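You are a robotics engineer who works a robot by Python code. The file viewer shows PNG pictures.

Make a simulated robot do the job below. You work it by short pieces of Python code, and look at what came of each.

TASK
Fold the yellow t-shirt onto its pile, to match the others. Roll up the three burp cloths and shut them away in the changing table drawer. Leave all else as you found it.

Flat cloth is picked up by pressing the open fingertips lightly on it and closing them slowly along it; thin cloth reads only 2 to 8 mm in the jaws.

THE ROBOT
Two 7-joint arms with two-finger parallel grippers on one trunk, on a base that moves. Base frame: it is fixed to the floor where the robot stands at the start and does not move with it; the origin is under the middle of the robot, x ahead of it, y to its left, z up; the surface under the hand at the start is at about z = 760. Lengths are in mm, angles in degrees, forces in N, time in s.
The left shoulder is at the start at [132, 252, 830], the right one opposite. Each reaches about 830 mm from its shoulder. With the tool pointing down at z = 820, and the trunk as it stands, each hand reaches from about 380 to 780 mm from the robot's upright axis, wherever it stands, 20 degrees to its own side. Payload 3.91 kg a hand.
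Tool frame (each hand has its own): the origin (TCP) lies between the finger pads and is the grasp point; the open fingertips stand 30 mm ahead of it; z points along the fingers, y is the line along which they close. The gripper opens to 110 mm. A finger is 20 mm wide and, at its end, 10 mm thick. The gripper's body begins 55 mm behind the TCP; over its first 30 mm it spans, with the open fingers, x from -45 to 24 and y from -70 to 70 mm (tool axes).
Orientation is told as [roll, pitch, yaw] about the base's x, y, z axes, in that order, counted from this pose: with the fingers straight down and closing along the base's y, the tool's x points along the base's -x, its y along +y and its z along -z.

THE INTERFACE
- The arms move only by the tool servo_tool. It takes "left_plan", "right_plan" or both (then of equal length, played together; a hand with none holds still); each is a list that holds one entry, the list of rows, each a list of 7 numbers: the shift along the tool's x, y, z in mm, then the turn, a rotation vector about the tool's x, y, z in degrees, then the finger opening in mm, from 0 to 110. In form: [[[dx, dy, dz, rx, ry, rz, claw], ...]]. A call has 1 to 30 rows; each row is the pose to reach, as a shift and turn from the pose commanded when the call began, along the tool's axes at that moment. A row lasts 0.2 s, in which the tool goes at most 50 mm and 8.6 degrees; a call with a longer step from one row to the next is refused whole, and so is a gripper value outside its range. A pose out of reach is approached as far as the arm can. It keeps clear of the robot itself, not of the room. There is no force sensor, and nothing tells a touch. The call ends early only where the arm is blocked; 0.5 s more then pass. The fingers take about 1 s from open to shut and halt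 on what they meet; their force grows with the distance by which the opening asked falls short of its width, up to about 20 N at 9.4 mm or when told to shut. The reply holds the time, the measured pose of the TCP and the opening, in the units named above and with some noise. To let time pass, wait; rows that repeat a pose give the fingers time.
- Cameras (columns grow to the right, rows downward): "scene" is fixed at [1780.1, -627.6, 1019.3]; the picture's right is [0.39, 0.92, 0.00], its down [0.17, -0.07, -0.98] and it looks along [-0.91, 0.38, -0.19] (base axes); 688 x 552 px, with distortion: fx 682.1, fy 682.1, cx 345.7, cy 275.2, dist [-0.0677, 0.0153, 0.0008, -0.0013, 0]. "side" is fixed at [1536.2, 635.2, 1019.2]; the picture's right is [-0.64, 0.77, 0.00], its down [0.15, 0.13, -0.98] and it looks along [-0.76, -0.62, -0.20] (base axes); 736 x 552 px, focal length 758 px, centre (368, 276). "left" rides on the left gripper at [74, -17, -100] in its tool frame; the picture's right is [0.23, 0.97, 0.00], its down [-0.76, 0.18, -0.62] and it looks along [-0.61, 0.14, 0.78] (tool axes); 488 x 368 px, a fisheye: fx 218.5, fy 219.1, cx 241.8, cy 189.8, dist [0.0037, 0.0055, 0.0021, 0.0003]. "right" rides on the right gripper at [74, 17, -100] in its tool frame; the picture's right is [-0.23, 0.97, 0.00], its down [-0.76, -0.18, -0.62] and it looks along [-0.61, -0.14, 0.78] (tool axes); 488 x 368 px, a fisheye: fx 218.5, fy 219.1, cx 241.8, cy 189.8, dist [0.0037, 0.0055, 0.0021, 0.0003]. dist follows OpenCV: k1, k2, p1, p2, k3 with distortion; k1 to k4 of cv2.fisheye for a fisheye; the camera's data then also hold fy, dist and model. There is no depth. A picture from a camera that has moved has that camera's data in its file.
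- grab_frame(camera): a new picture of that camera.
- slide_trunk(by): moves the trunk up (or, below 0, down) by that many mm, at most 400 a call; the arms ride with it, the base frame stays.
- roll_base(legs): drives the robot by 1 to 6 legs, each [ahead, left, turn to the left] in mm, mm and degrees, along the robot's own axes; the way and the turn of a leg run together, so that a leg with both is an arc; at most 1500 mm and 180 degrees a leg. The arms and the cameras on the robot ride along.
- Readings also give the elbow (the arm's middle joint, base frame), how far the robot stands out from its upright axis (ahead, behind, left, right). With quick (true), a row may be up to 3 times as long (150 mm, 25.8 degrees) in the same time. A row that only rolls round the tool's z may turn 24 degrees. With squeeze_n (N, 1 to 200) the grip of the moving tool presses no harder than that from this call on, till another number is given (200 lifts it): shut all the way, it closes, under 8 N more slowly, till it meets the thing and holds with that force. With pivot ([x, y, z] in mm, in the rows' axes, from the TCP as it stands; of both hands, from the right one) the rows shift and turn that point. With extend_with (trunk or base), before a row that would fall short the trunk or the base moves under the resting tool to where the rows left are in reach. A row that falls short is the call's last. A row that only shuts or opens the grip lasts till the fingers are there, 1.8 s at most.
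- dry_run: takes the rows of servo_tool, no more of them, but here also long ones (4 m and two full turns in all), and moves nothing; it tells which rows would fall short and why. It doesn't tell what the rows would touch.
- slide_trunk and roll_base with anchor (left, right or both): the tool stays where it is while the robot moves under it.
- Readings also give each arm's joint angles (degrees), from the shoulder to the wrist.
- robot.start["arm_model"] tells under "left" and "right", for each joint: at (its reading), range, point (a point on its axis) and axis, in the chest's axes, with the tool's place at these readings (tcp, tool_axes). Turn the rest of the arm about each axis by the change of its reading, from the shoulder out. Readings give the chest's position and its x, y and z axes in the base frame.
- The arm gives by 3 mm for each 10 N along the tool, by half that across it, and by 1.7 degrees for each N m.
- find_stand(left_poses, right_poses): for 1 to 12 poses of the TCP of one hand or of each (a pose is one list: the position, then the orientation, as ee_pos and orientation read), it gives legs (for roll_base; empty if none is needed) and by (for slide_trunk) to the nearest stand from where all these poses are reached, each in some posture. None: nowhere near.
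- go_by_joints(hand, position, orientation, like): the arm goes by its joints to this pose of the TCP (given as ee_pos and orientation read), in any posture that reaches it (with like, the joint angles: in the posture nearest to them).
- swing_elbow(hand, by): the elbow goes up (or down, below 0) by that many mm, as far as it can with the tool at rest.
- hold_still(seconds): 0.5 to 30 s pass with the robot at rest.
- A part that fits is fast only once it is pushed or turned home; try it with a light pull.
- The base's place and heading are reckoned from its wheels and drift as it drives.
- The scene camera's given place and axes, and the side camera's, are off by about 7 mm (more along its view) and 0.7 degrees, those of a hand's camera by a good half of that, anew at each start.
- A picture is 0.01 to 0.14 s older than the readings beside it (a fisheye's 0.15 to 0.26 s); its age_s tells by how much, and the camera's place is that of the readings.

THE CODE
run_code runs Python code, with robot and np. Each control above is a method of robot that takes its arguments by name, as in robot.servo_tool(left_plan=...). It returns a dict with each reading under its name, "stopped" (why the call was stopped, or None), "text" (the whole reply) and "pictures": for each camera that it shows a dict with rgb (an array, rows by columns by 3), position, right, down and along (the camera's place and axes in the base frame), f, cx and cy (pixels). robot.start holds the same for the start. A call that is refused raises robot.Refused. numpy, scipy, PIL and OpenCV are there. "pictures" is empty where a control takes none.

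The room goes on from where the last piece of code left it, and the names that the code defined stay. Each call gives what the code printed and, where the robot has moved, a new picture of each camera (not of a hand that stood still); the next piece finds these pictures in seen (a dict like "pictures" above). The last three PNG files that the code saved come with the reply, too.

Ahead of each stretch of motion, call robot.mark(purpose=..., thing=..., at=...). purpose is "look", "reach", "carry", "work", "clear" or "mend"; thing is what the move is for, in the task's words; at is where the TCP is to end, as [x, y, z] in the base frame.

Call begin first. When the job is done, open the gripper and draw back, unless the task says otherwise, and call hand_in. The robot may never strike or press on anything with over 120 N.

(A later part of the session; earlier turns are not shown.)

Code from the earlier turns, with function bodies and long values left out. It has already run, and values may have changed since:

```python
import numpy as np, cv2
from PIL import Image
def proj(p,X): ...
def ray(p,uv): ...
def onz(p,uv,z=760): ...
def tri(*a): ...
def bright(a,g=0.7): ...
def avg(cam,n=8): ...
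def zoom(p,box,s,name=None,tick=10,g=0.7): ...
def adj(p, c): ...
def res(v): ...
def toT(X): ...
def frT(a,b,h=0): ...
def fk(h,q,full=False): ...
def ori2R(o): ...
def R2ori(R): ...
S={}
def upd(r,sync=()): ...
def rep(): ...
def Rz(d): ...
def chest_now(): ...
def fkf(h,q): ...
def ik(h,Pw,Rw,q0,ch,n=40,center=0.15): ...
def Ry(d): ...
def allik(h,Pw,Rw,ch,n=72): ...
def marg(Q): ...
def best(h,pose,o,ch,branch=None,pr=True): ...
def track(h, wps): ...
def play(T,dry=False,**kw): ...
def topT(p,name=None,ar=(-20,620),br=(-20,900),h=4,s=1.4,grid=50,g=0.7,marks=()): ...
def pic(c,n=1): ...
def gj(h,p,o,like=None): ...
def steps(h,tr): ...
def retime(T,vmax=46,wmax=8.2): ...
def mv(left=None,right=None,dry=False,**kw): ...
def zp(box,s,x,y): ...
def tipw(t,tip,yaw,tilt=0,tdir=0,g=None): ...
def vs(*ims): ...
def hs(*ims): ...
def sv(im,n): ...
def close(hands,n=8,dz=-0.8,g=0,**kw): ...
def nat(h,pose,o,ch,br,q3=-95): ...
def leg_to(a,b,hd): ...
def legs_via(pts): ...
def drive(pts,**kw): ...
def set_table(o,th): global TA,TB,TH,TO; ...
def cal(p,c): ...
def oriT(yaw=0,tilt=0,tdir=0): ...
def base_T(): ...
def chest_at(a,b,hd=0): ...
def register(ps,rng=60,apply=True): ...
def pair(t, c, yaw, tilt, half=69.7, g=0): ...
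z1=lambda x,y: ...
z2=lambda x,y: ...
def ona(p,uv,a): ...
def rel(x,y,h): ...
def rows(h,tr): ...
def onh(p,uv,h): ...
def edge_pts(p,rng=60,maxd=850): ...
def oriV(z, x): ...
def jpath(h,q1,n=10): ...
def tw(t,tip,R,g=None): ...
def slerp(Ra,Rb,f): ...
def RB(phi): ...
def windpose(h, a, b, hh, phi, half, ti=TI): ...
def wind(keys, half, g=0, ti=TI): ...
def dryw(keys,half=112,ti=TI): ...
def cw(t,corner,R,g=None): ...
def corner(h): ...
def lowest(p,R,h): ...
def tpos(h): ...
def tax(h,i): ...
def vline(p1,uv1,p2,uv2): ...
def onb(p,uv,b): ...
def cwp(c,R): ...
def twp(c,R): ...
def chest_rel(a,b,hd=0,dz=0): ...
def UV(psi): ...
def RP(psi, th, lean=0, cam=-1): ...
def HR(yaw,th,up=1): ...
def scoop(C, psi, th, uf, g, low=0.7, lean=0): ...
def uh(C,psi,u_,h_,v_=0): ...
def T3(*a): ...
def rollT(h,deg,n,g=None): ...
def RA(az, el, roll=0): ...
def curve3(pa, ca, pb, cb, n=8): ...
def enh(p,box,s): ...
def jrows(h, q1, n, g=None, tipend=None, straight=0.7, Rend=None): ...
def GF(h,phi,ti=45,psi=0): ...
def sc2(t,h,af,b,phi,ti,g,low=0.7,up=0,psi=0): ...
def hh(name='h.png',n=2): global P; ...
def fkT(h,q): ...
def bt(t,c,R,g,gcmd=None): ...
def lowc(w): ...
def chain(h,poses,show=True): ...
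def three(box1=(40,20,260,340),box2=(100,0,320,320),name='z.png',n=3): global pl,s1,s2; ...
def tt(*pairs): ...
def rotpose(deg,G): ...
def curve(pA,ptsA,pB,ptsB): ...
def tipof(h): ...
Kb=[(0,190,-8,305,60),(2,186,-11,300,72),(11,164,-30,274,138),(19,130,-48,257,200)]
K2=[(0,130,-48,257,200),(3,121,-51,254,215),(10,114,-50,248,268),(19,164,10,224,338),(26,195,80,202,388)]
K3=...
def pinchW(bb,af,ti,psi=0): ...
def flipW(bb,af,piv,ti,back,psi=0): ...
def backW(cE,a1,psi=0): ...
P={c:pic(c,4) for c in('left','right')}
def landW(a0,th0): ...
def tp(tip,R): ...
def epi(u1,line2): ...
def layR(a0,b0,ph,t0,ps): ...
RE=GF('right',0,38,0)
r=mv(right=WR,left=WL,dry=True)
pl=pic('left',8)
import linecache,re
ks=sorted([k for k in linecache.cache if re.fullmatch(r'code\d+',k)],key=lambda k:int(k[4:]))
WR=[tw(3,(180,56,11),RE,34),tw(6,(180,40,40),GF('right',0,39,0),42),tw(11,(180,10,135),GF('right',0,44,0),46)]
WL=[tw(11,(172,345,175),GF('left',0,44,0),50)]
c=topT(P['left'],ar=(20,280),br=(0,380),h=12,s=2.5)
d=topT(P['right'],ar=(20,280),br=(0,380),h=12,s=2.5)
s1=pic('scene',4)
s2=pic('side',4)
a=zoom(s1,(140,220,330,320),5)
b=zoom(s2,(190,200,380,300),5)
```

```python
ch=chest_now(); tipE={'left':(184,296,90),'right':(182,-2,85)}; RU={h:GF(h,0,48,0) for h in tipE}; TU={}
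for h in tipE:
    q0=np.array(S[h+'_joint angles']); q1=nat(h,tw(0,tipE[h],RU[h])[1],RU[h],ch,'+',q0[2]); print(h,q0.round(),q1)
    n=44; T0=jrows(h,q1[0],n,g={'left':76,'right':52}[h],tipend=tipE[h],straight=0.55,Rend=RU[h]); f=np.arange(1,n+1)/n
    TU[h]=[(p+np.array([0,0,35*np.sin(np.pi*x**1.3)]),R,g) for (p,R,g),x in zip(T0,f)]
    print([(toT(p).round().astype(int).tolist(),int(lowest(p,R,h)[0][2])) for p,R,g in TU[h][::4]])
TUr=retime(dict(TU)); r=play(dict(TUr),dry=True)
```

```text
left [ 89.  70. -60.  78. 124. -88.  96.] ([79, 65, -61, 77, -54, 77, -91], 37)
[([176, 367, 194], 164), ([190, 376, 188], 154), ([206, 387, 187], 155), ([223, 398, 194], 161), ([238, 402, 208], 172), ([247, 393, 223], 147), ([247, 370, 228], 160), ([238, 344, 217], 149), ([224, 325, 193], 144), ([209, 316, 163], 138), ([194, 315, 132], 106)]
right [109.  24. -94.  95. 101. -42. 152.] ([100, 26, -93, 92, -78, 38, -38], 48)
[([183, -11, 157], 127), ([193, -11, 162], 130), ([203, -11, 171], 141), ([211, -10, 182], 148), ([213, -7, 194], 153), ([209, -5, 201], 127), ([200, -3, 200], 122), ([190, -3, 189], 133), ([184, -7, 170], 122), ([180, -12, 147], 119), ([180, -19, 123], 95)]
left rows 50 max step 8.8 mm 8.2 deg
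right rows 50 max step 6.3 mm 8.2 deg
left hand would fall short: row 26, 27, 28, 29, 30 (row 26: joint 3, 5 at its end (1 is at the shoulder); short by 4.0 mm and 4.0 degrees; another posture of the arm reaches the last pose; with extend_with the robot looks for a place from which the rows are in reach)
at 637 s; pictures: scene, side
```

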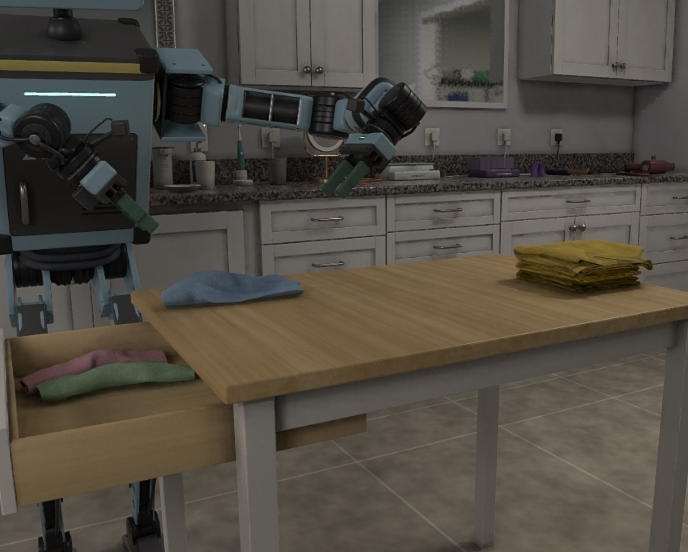

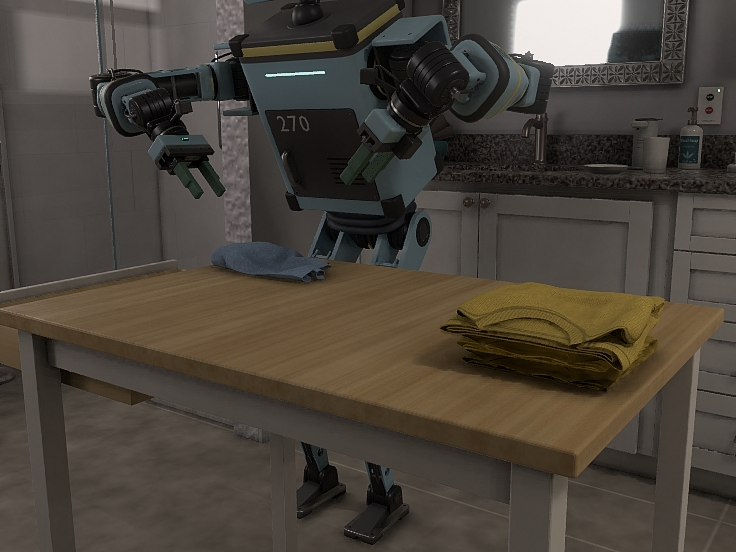

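```python
def unw(h,st,lift,n=44):
    q0=np.array(S[h+'_joint angles']); q1=nat(h,tw(0,tipE[h],RU[h])[1],RU[h],ch,'+',q0[2])
    T0=jrows(h,q1[0],n,g={'left':76,'right':52}[h],tipend=tipE[h],straight=st,Rend=RU[h]); f=np.arange(1,n+1)/n
    return [(p+np.array([0,0,lift*np.sin(np.pi*x**1.3)]),R,g) for (p,R,g),x in zip(T0,f)]
for h in('left','right'):
    for st,lift in((0.4,10),(0.25,0),(0,0)):
        T=unw(h,st,lift)
        # append a further +120 deg of winding, which only the turned-back wrist can do
        ex=[(T[-1][0],GF(h,p_,52),0) for p_ in(40,80,120)]
        tr=[T[i] for i in np.linspace(0,43,27).round().astype(int)]+ex
        r=robot.dry_run(**{h+'_plan':[rows(h,tr)]}); print(h,st,lift,r['text'][:200],min(lowest(p,R,h)[0][2] for p,R,g in T),np.array([toT(p) for p,R,g in T]).max(0).round())
```

```text
left 0.4 10 left hand would fall short: row 24, 25, 26, 27, 28, 29, 30 (row 24: joint 3, 5 at its end (1 is at the shoulder); short by 17.0 mm and 16.0 degrees; the last pose is in reach with the trunk moved by - 83.0 [281. 427. 226.]
left 0.25 0 left hand would fall short: row 28, 29, 30 (row 28: joint 6 at its end (1 is at the shoulder); short by 3.0 mm and 298.0 degrees; the last pose is in reach with the trunk moved by -300.0 mm; with exte 83.0 [315. 453. 239.]
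left 0 0 left hand would fall short: row 28, 29, 30 (row 28: joint 6 at its end (1 is at the shoulder); short by 3.0 mm and 298.0 degrees; the last pose is in reach with the trunk moved by -300.0 mm; with exte 83.0 [370. 495. 278.]
right 0.4 10 right hand would fall short: row 28, 30 (row 28: the arm is stretched; short by 1.0 mm and 268.0 degrees; the last pose is in reach with the trunk moved by -100.0 mm; with extend_with the robot looks  78.0 [229.   5. 196.]
right 0.25 0 right hand would fall short: row 28, 30 (row 28: the arm is stretched; short by 1.0 mm and 268.0 degrees; the last pose is in reach with the trunk moved by -100.0 mm; with extend_with the robot looks  78.0 [245.  13. 205.]
right 0 0 right hand would fall short: row 28, 30 (row 28: the arm is stretched; short by 1.0 mm and 268.0 degrees; the last pose is in reach with the trunk moved by -100.0 mm; with extend_with the robot looks  78.0 [271.  27. 235.]
at 637 s; pictures: scene, side
```

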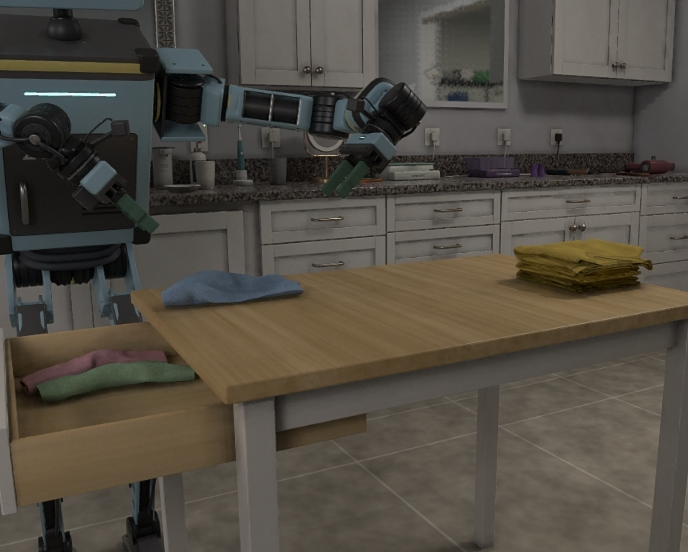

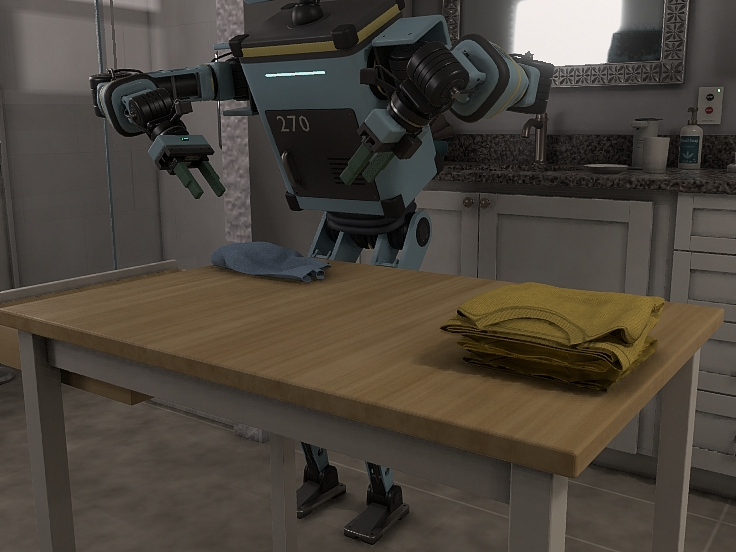

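```python
TUr=retime({'left':unw('left',0.18,0),'right':unw('right',0.4,12)}); r=play(dict(TUr),dry=True)
if 'every row' in r['text']:
    robot.mark(purpose='mend',thing='blue burp cloth',at=TUr['left'][-1][0].tolist())
    play(TUr); rep(); hh(n=3)
    c=topT(P['left'],ar=(20,280),br=(0,380),h=10,s=2.5,grid=25); d=topT(P['right'],ar=(20,280),br=(-60,320),h=10,s=2.5,grid=25)
    Image.fromarray(np.hstack([c,d])).save('z.png')
```

```text
left rows 50 max step 14.1 mm 8.2 deg
right rows 50 max step 6.0 mm 8.2 deg
every row is in reach
left T [185.2 316.5 110.8] cmd [184.  318.3 110.1] ori [1.3, 47.7, 91.9] open 76.6 q [63, 56, -31, 76, -71, 90, -84] elb [-118.  457.  233.]
right T [181.7 -23.  105.1] cmd [182.  -24.3 105.1] ori [0.2, 48.0, -88.5] open 51.6 q [93, 25, -82, 92, -86, 46, -36] elb [  28. -430.  257.]
t 648.2 stopped None base [159.2, -659.4, 1.0] chest [205.2, -658.1, 1146.0] trunk [-401.0, 114.0] out [566.0, 291.0, 609.0, 435.0]
at 648 s; pictures: scene, right, left, side, h.png, z.png
```

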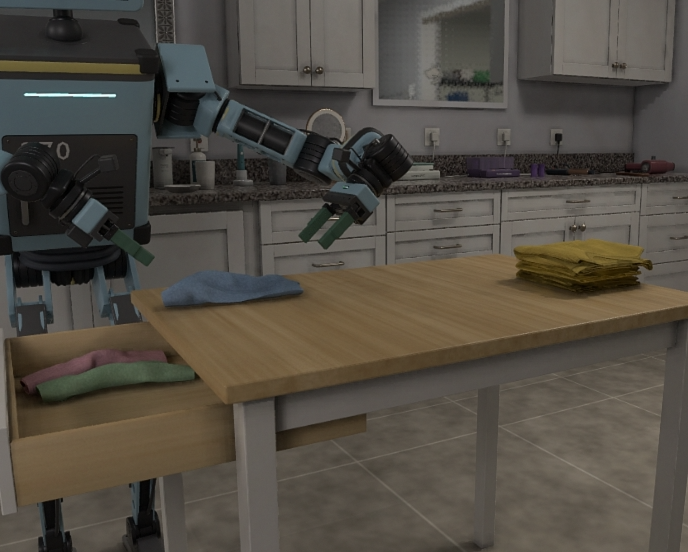

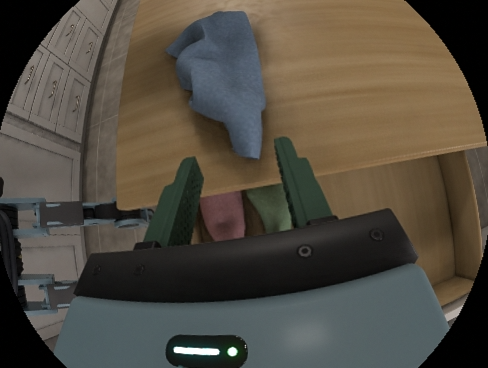

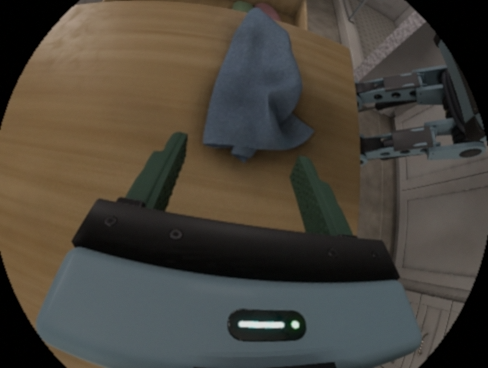

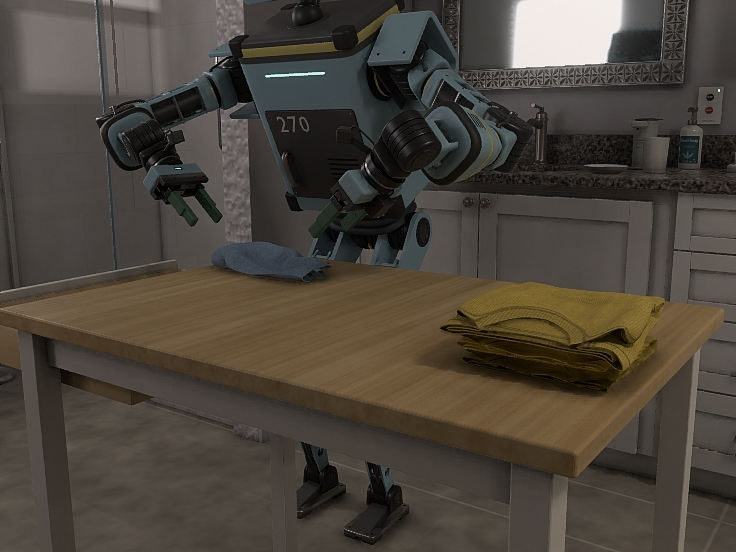

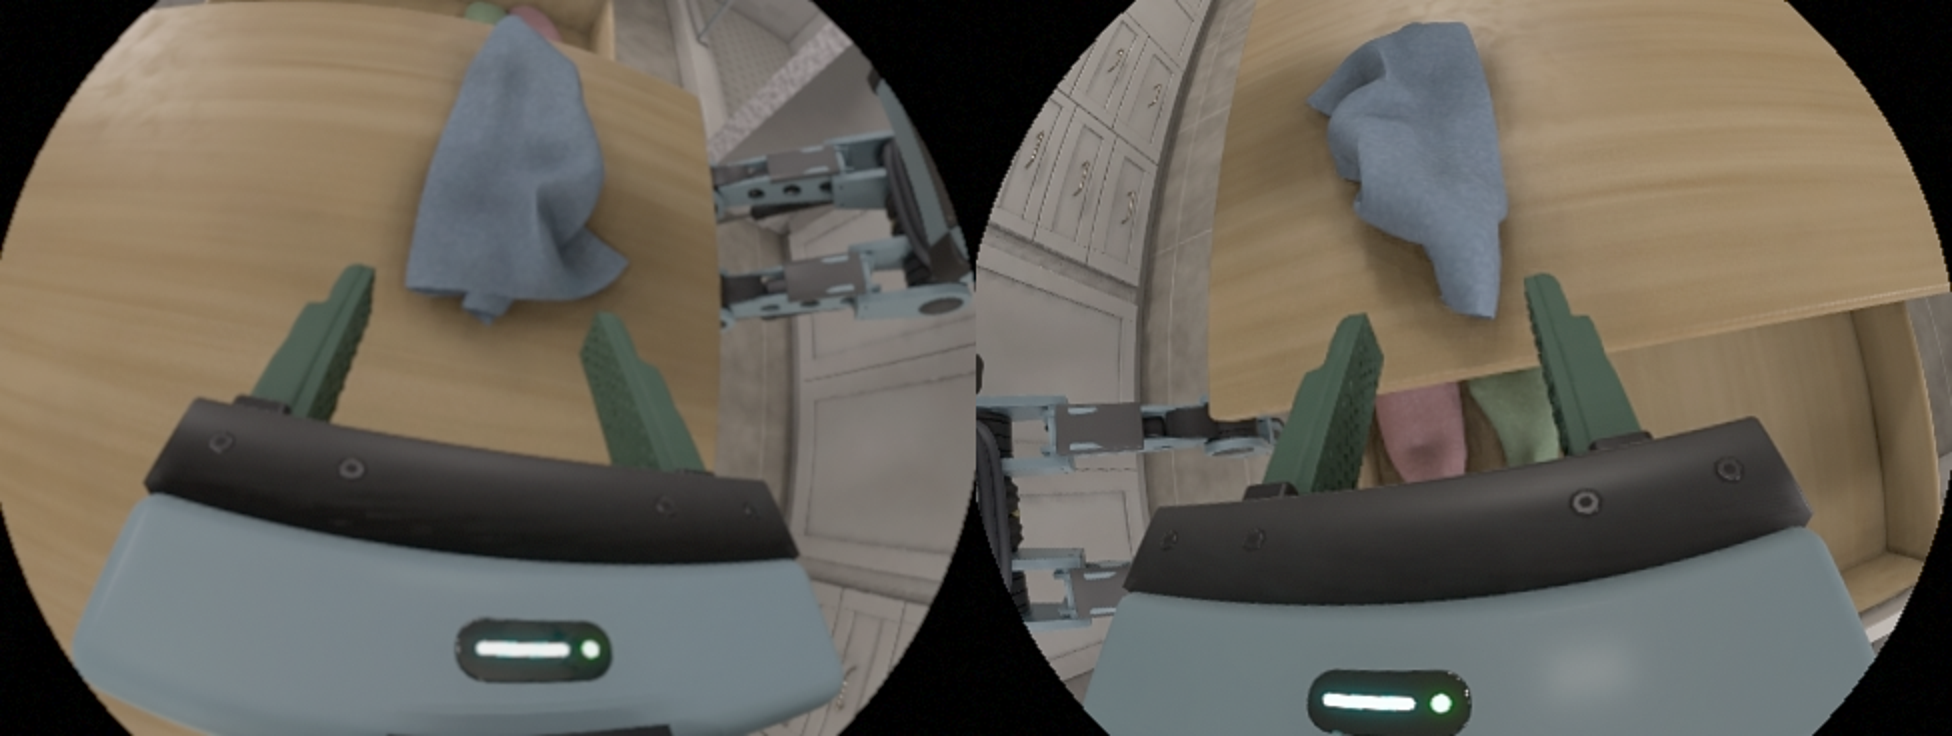

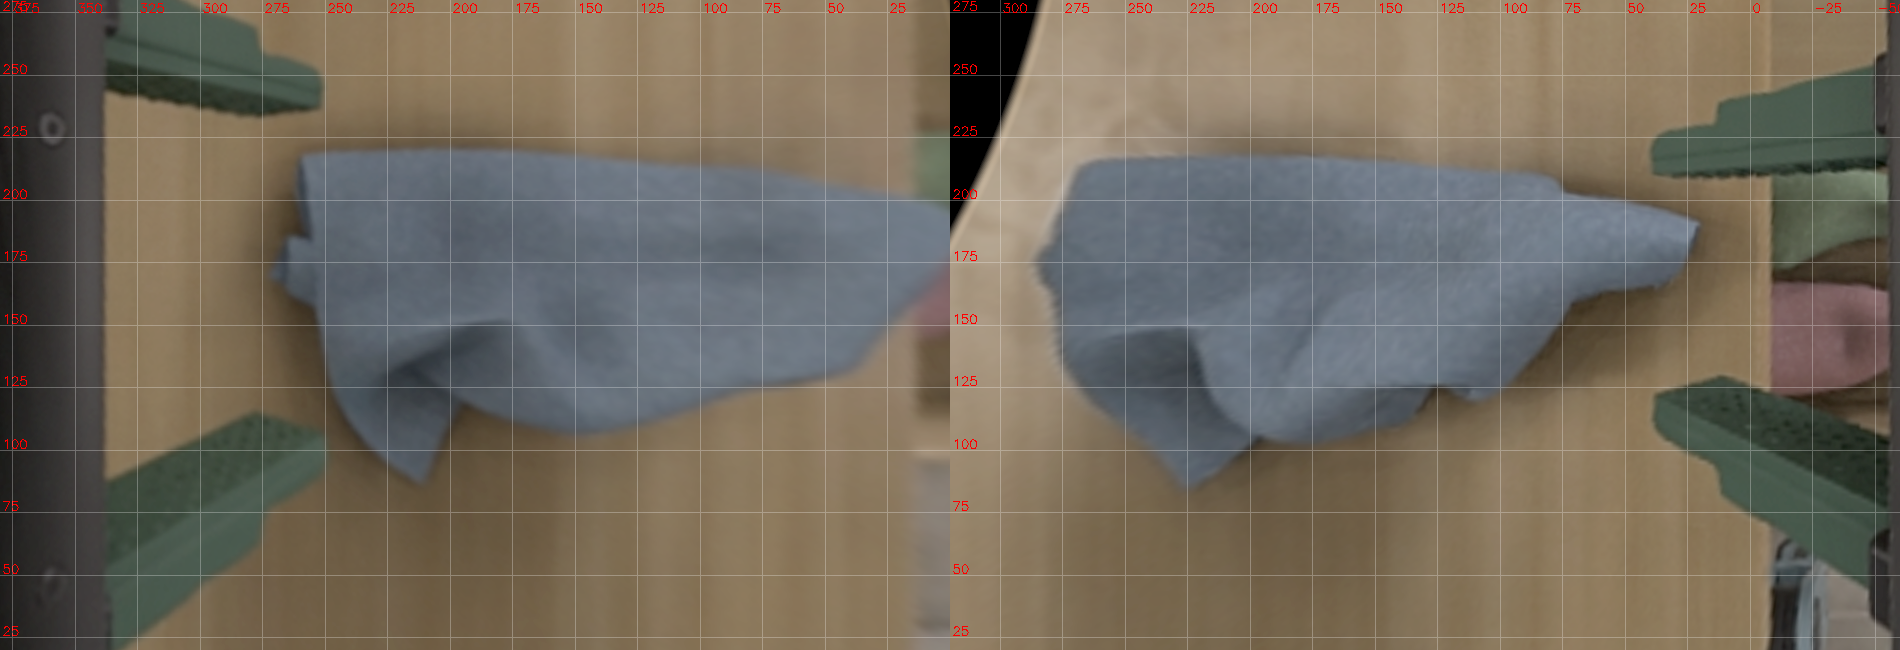

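```python
def wtr(keys,half,ti):
    T=wind(keys,half,0,ti); return T
KL=[(0,183,142,13.5,0),(4,184,138,45,0),(10,192,100,150,0),(17,203,30,270,4),(21,202,7,310,14),(28,190,-8,305,60)]
TLf=wind(KL,[104,105,107,109,110,110],0,[48,48,52,57,58,58])
Tb=wind(Kb,110); T2=wind(K2,110); T3_=wind(K3,110)
for h in('left','right'):
    A=[TLf[h][i] for i in(0,4,9,13,17,21,24,27)]+[Tb[h][i] for i in(2,6,10,14,18)]+[T2[h][i] for i in(2,5,7,9,11,13,15,18,21,25)]+[T3_[h][i] for i in(4,8,12,16,20,23)]
    r=robot.dry_run(**{h+'_plan':[rows(h,A)]}); print(h,len(A),r['text'][:330])
```

```text
left 29 left hand would fall short: row 22, 23, 24, 25, 26, 27, 28, 29 (row 22: joint 5, 6 at its end (1 is at the shoulder); short by 20.0 mm and 188.0 degrees; another posture of the arm reaches the last pose; with extend_with the robot looks for a place from which the rows are in reach)
right 29 right hand would fall short: row 22, 23, 24, 25, 26, 27, 28, 29 (row 22: joint 5, 6 at its end (1 is at the shoulder); short by 18.0 mm and 165.0 degrees; another posture of the arm reaches the last pose; with extend_with the robot looks for a place from which the rows are in reach)
at 648 s; pictures: scene, side
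```

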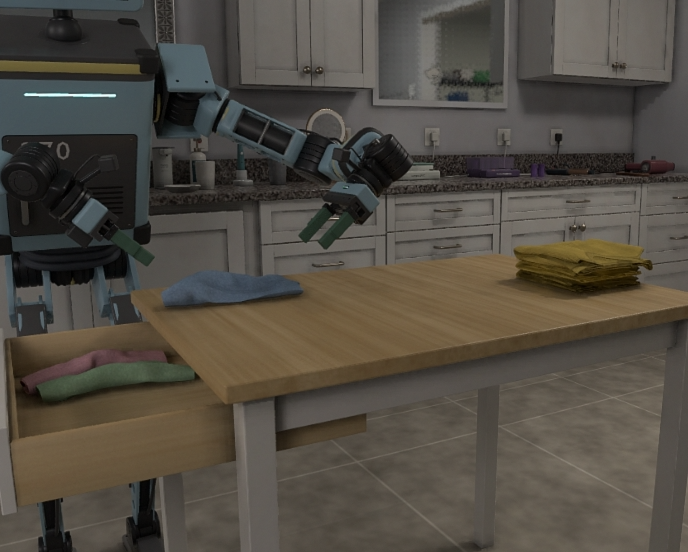

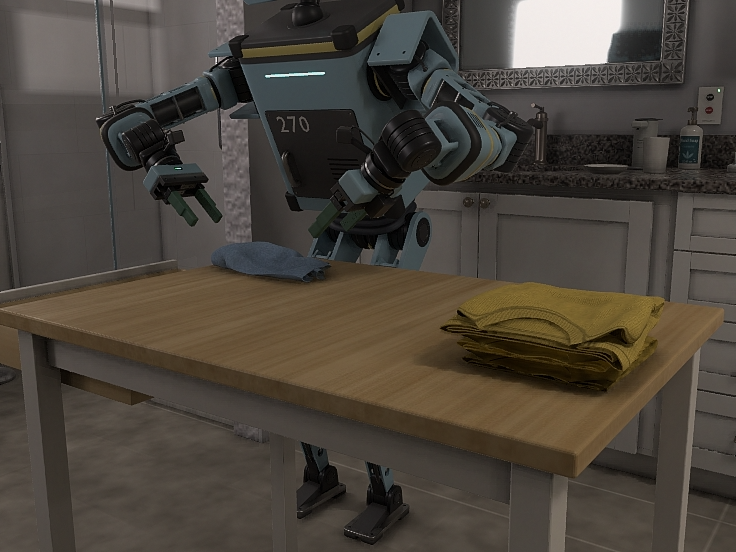

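```python
WL=[cw(4,(186,266,36),RU['left'],77),cw(7,(186,250,11),RU['left'],77),cw(9,(186,246,3.5),RU['left'],76)]
WR=[cw(4,(181,18,34),RU['right'],52),cw(7,(181,34,10),RU['right'],52),cw(9,(181,38,3),RU['right'],52)]
robot.mark(purpose='mend',thing='blue burp cloth',at=frT(*WL[-1][1]).tolist())
T=retime({'left':track('left',WL),'right':track('right',WR)})
for h in T:
    p,R,g0=T[h][-1]; T[h]=T[h]+[(p,R,g0*(1-(i+1)/8)) for i in range(8)]+[(p,R,0)]
play(T,squeeze_n=200); rep(); print(corner('left'),corner('right')); hh()
s1=pic('scene',3); s2=pic('side',3); a=zoom(s1,(140,220,330,320),5); b=zoom(s2,(190,200,380,300),5); Image.fromarray(np.hstack([a,b])).save('z.png')
```

```text
left T [185.6 260.1  30. ] cmd [186.  261.6  31. ] ori [1.4, 47.6, 91.9] open 11.0 q [58, 49, -34, 76, -76, 81, -85] elb [-115.  430.  195.]
right T [180.6  23.5  31.3] cmd [181.   22.4  30.5] ori [0.3, 48.1, -88.7] open 5.0 q [87, 16, -85, 80, -88, 41, -41] elb [  28. -379.  218.]
t 658.7 stopped None base [159.2, -659.4, 1.0] chest [205.2, -658.0, 1146.0] trunk [-401.0, 114.0] out [566.0, 291.0, 570.0, 382.0]
[185.1 244.7   2.4] [180.7  39.1   3.8]
at 659 s; pictures: scene, right, left, side, h.png, z.png
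```

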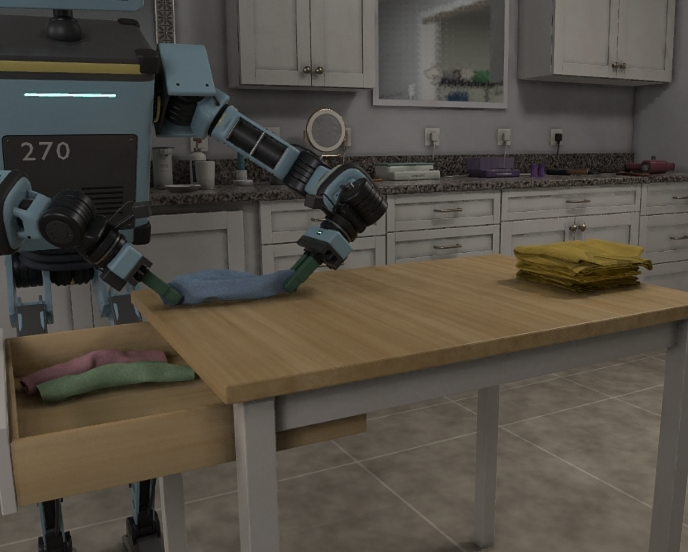

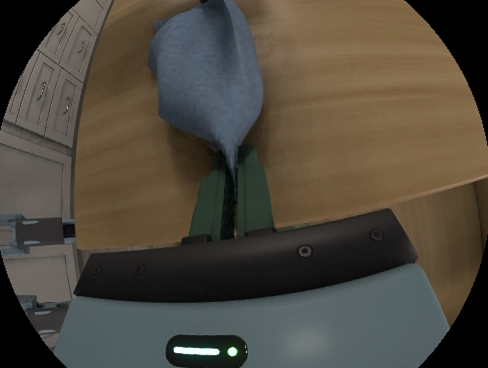

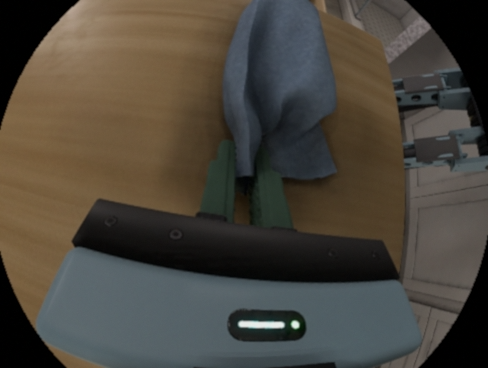

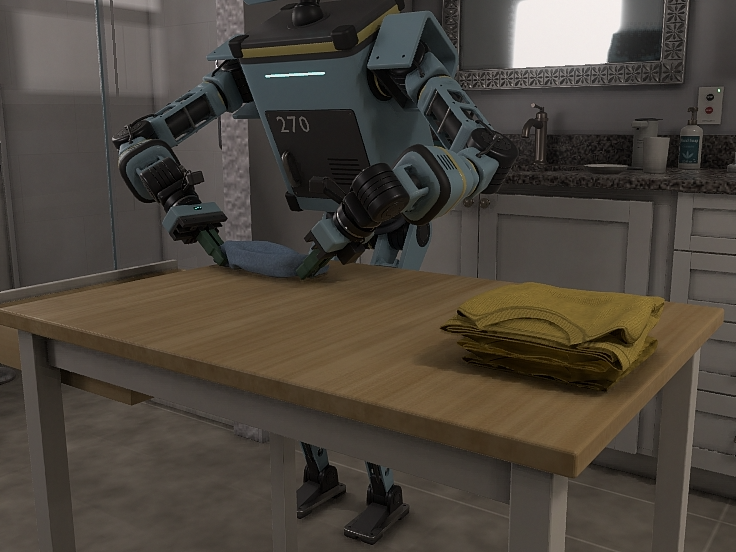

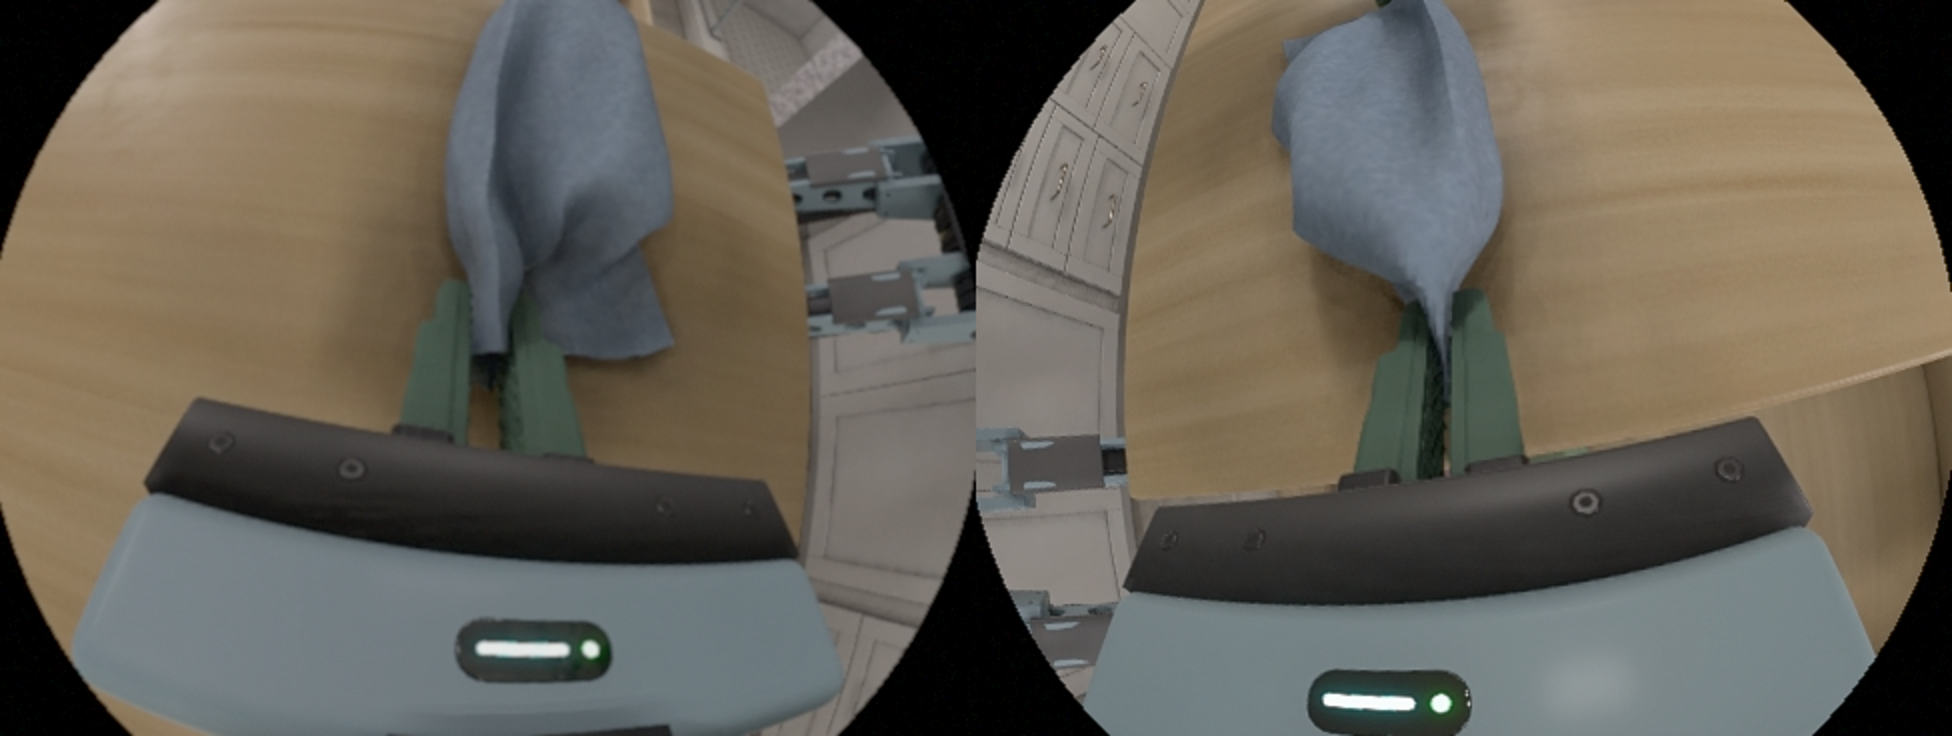

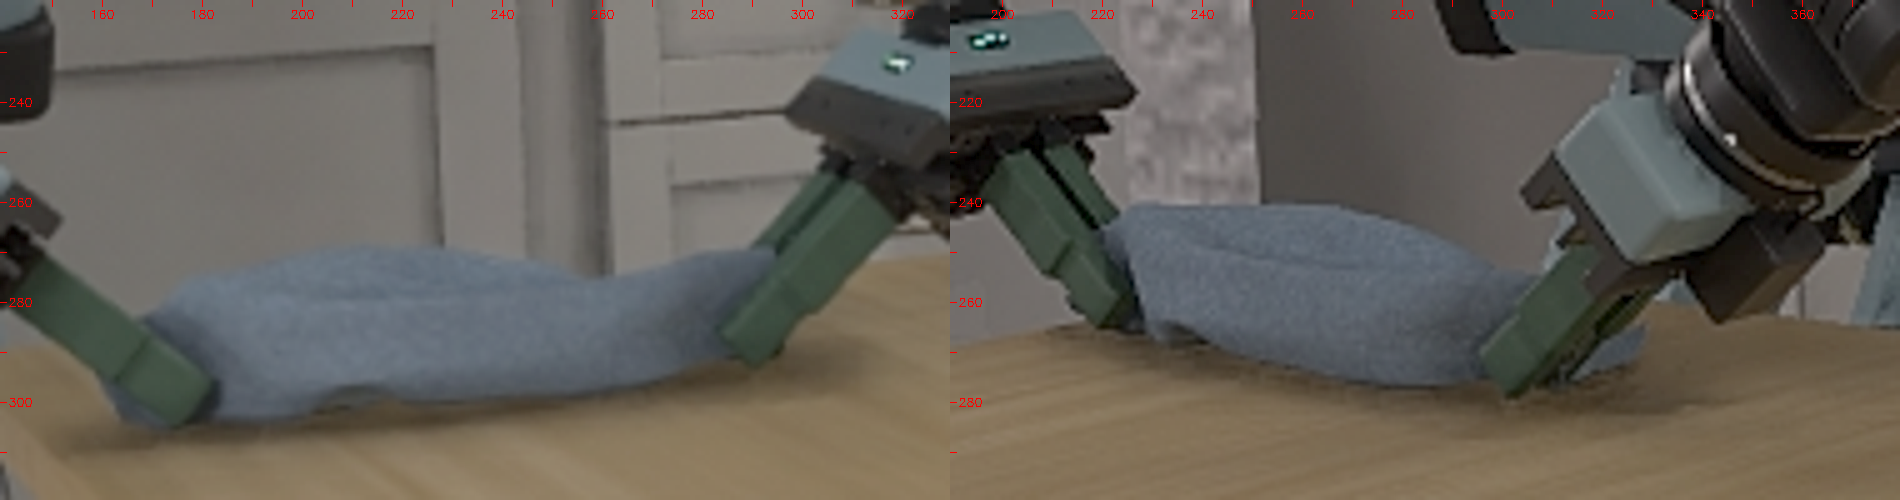

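```python
KL=[(0,183.5,142,13.3,0),(4,184,138,45,0),(10,192,100,150,0),(17,203,30,270,0),(20,205,10,305,0)]
T=wind(KL,[104,105,108,111,112],0,[48,48,52,57,58])
r=play(dict(T),dry=True)
if 'every row' in r['text']:
    robot.mark(purpose='mend',thing='blue burp cloth',at=T['left'][-1][0].tolist())
    play(retime(T)); rep(); print(corner('left'),corner('right'))
    s1=pic('scene',4); s2=pic('side',4); hh()
    Image.fromarray(np.hstack([zoom(s1,(60,80,250,230),5),zoom(s2,(110,60,300,210),5)])).save('z.png')
```

```text
left rows 20 max step 20.8 mm 0.7 deg
right rows 20 max step 21.5 mm 0.7 deg
every row is in reach
left T [208.1 136.1 317.8] cmd [205.  142.1 319.4] ori [1.5, 57.5, 92.2] open 11.0 q [84, 44, -32, 93, -68, 87, -46] elb [-32. 406. 267.]
right T [ 202.7 -117.8  320. ] cmd [ 205.  -122.1  319.4] ori [0.1, 58.2, -88.1] open 5.1 q [104, 39, -65, 98, -64, 60, -39] elb [  11. -507.  328.]
t 663.1 stopped None base [159.2, -659.4, 1.0] chest [205.2, -658.2, 1146.3] trunk [-401.0, 114.0] out [589.0, 291.0, 549.0, 518.0]
[207.7 116.2 293.3] [202.5 -97.6 295.7]
at 663 s; pictures: scene, right, left, side, h.png, z.png
```

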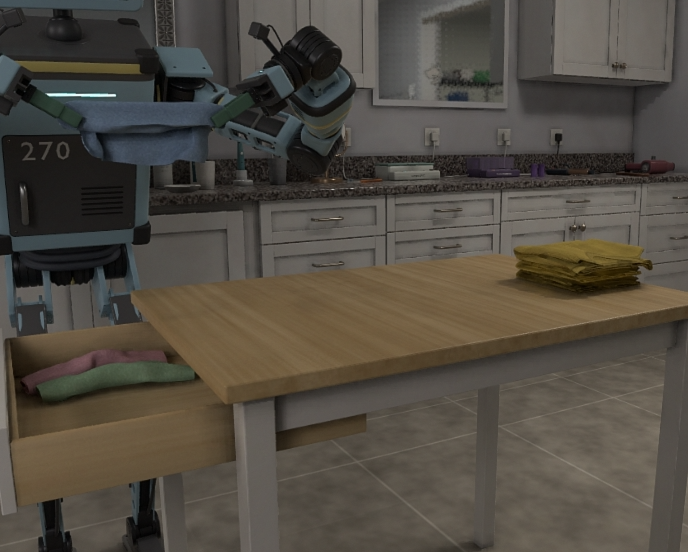

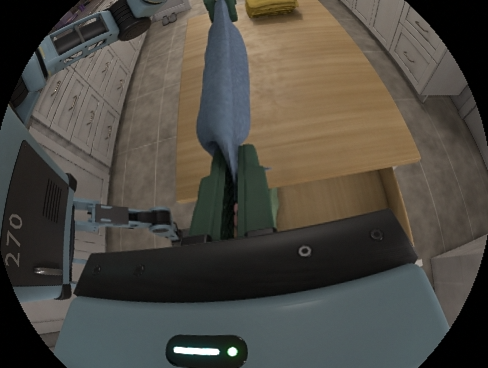

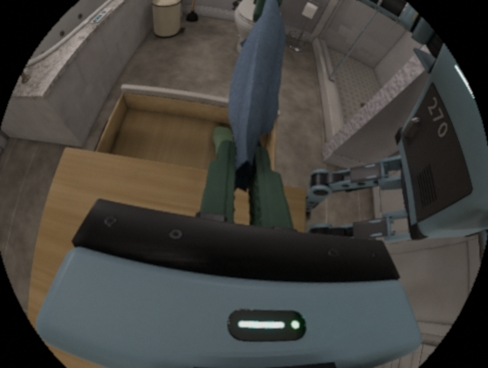

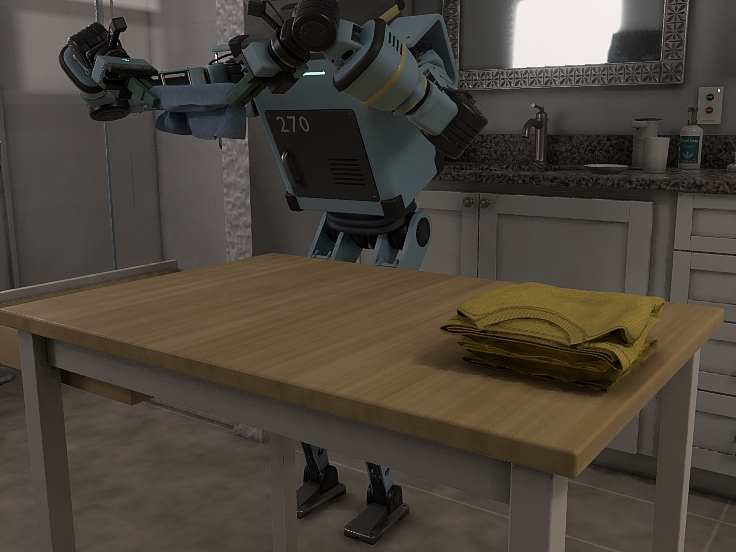

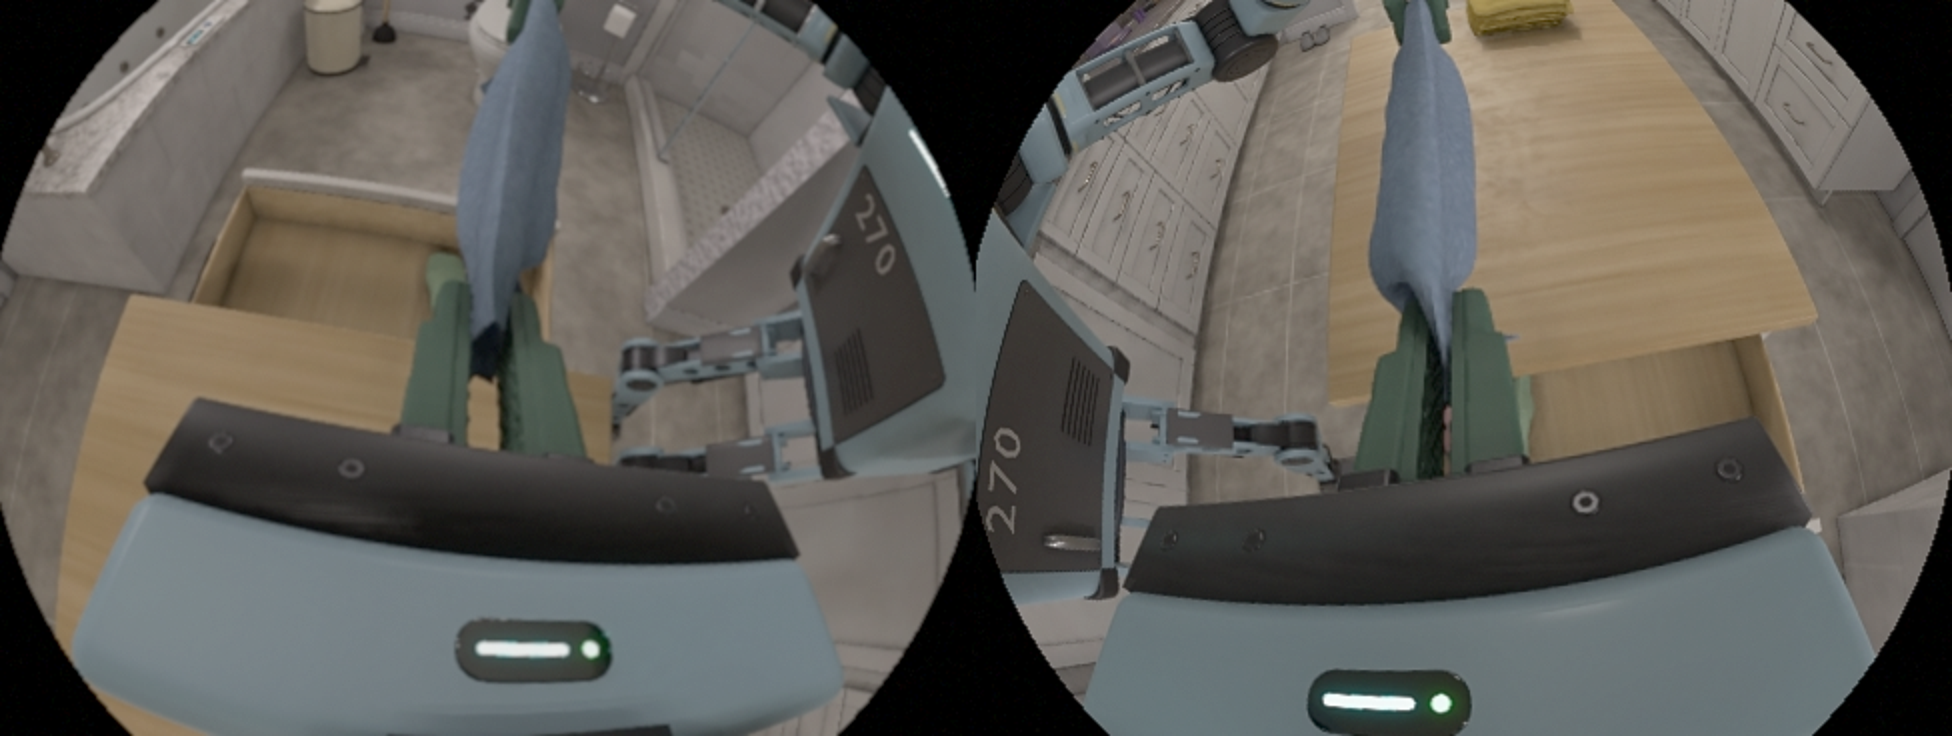

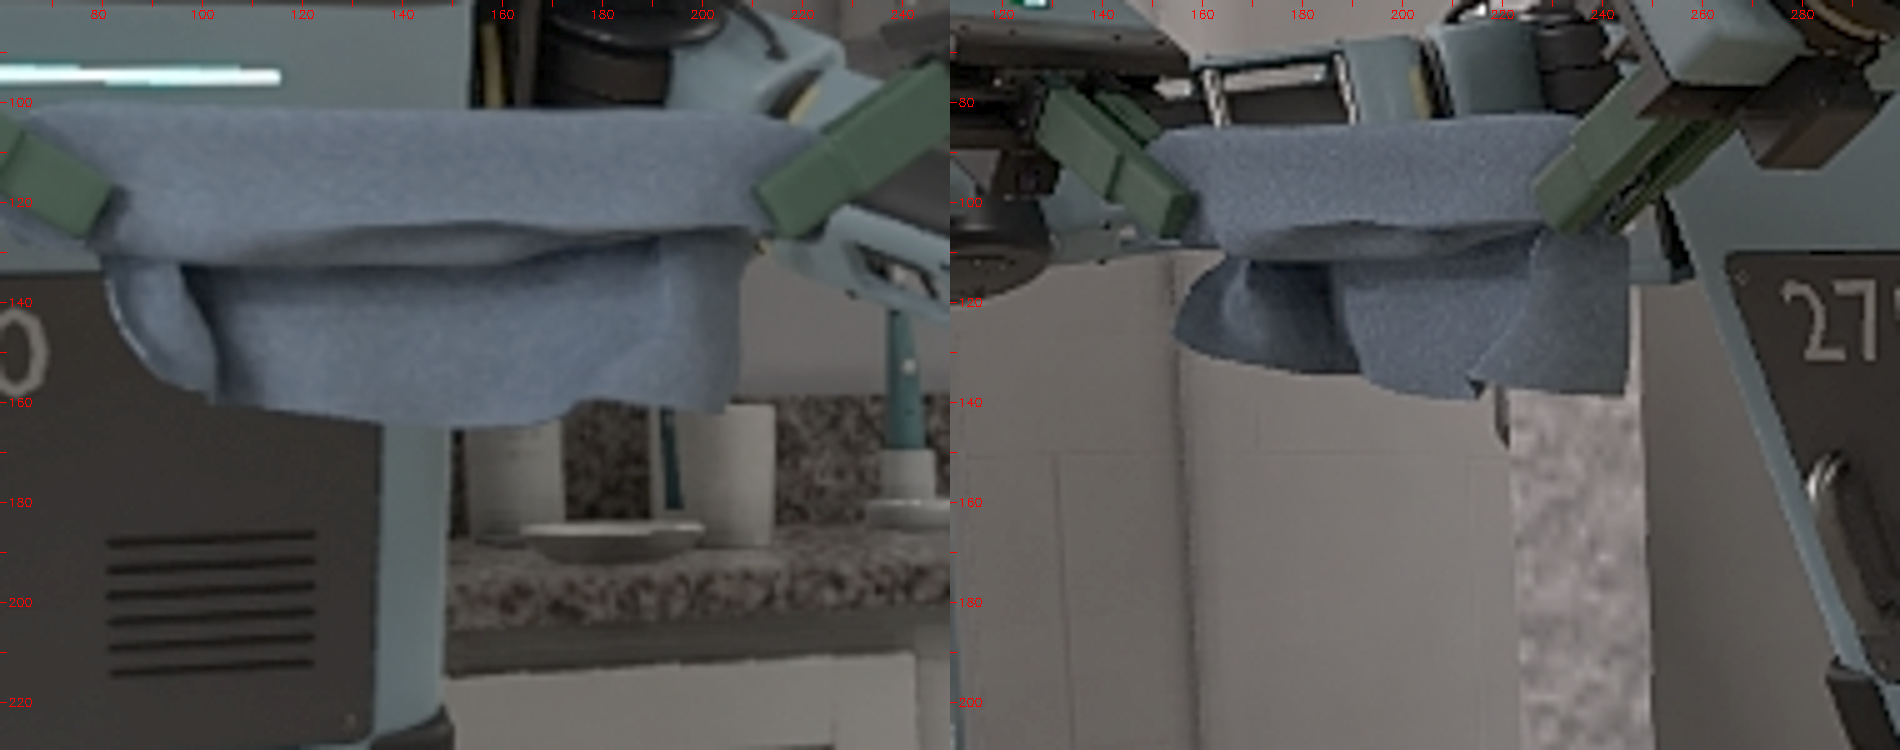

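```python
print(tt((s1,(150,164)),(s2,(205,138))), tt((s1,(150,102)),(s2,(196,84))), tt((s1,(103,159)),(s2,(156,124))), tt((s1,(204,162)),(s2,(244,138))))
def layK(ph,tiE,aE,bE,hE):
    K=[(0,205,10,305,0),(6,195,55,235,0.45*ph),(12,aE+80,bE-25,125,0.9*ph),(16,aE+66,bE-4,66,ph),(20,aE+34,bE,38,ph),(24,aE,bE,hE,ph)]
    return wind(K,[112,109.5,108.5,108.5,108.5,108.5],0,[58,54,tiE+6,tiE+2,tiE,tiE])
for ph,tiE,aE,bE,hE in((55,38,90,140,26),(55,38,70,135,26),(50,38,90,140,24),(60,34,70,135,28),(45,40,90,140,22)):
    T=layK(ph,tiE,aE,bE,hE); print(ph,tiE,aE,bE,hE,[lowest(*T[h][-1][:2],h) for h in T]); r=play(dict(T),dry=True)
```

```text
(array([186.7,  14.5, 238. ]), [0.2, 0.2]) (array([204.4,  16.6, 333.4]), [0.7, 0.7]) (array([232.6, -63.5, 255.7]), [7.3, 7.3]) (array([178.7, 105.2, 238.6]), [0.3, 0.3])
55 38 90 140 26 [(array([166., 312.,   1.]), (-24, -64, -55)), (array([166., -32.,   1.]), (-24, 64, -55))]
left rows 24 max step 23.0 mm 5.1 deg
right rows 24 max step 23.9 mm 5.1 deg
every row is in reach
55 38 70 135 26 [(array([146., 307.,   1.]), (-24, -64, -55)), (array([146., -37.,   1.]), (-24, 64, -55))]
left rows 24 max step 23.6 mm 5.1 deg
right rows 24 max step 24.4 mm 5.1 deg
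every row is in reach
50 38 90 140 24 [(array([168., 312.,   6.]), (-24, -64, -55)), (array([168., -32.,   6.]), (-24, 64, -55))]
left rows 24 max step 22.8 mm 4.7 deg
right rows 24 max step 23.7 mm 4.7 deg
every row is in reach
60 34 70 135 28 [(array([148., 303.,  -1.]), (-24, -64, -55)), (array([148., -33.,  -1.]), (-24, 64, -55))]
left rows 24 max step 23.6 mm 5.7 deg
right rows 24 max step 24.6 mm 5.7 deg
every row is in reach
45 40 90 140 22 [(array([ 91., 249.,   6.]), (-10, -12, 30)), (array([91., 32.,  6.]), (-10, 12, 30))]
left rows 24 max step 22.8 mm 4.1 deg
right rows 24 max step 23.6 mm 4.1 deg
every row is in reach
at 663 s; pictures: scene, side
```

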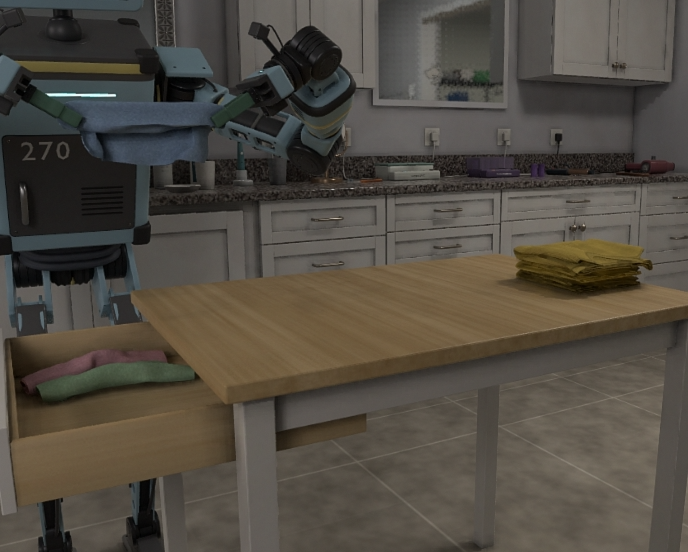

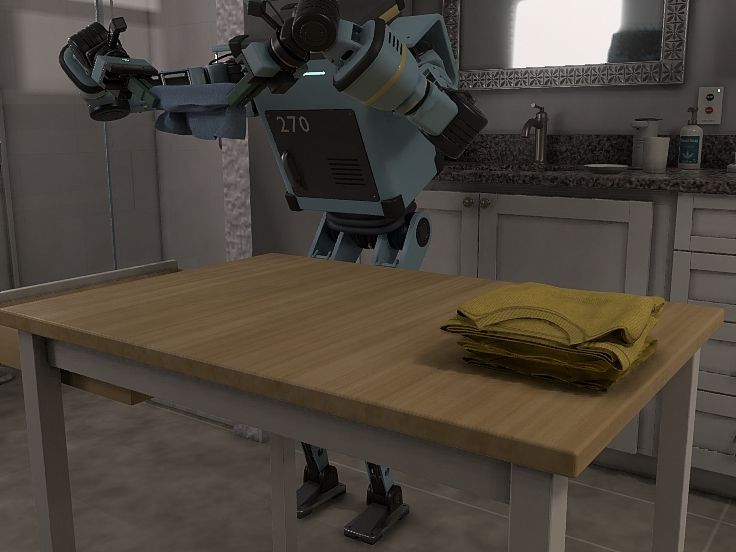

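```python
T=layK(50,38,95,148,26)
r=play(dict(T),dry=True)
if 'every row' in r['text']:
    robot.mark(purpose='mend',thing='blue burp cloth',at=T['left'][-1][0].tolist())
    play(retime(T)); rep(); print(corner('left'),corner('right'))
    s1=pic('scene',4); s2=pic('side',4); hh()
    a=zoom(s1,(130,220,320,320),5); b=zoom(s2,(190,200,380,300),5)
    c=topT(P['left'],ar=(-20,240),br=(-30,350),h=12,s=2.5); d=topT(P['right'],ar=(-20,240),br=(-30,350),h=12,s=2.5)
    Image.fromarray(np.vstack([np.hstack([a,b]),np.hstack([c,d])])).save('z.png')
```

```text
left rows 24 max step 23.5 mm 4.7 deg
right rows 24 max step 24.5 mm 4.7 deg
every row is in reach
left T [110.9 266.9  39.3] cmd [110.2 267.1  38.7] ori [57.1, 22.8, 121.8] open 6.2 q [79, 48, -68, 63, -59, 107, -59] elb [-63. 421. 237.]
right T [110.5  28.2  40.1] cmd [110.2  28.9  38.7] ori [-56.4, 23.3, -119.7] open 4.8 q [87, 5, -83, 58, -57, 75, -33] elb [  30. -315.  214.]
t 668.4 stopped None base [159.2, -659.4, 1.0] chest [205.2, -658.0, 1146.4] trunk [-401.0, 114.0] out [608.0, 291.0, 555.0, 322.0]
[ 87.8 256.5  20.4] [87.7 38.8 20.9]
at 668 s; pictures: scene, right, left, side, h.png, z.png
```

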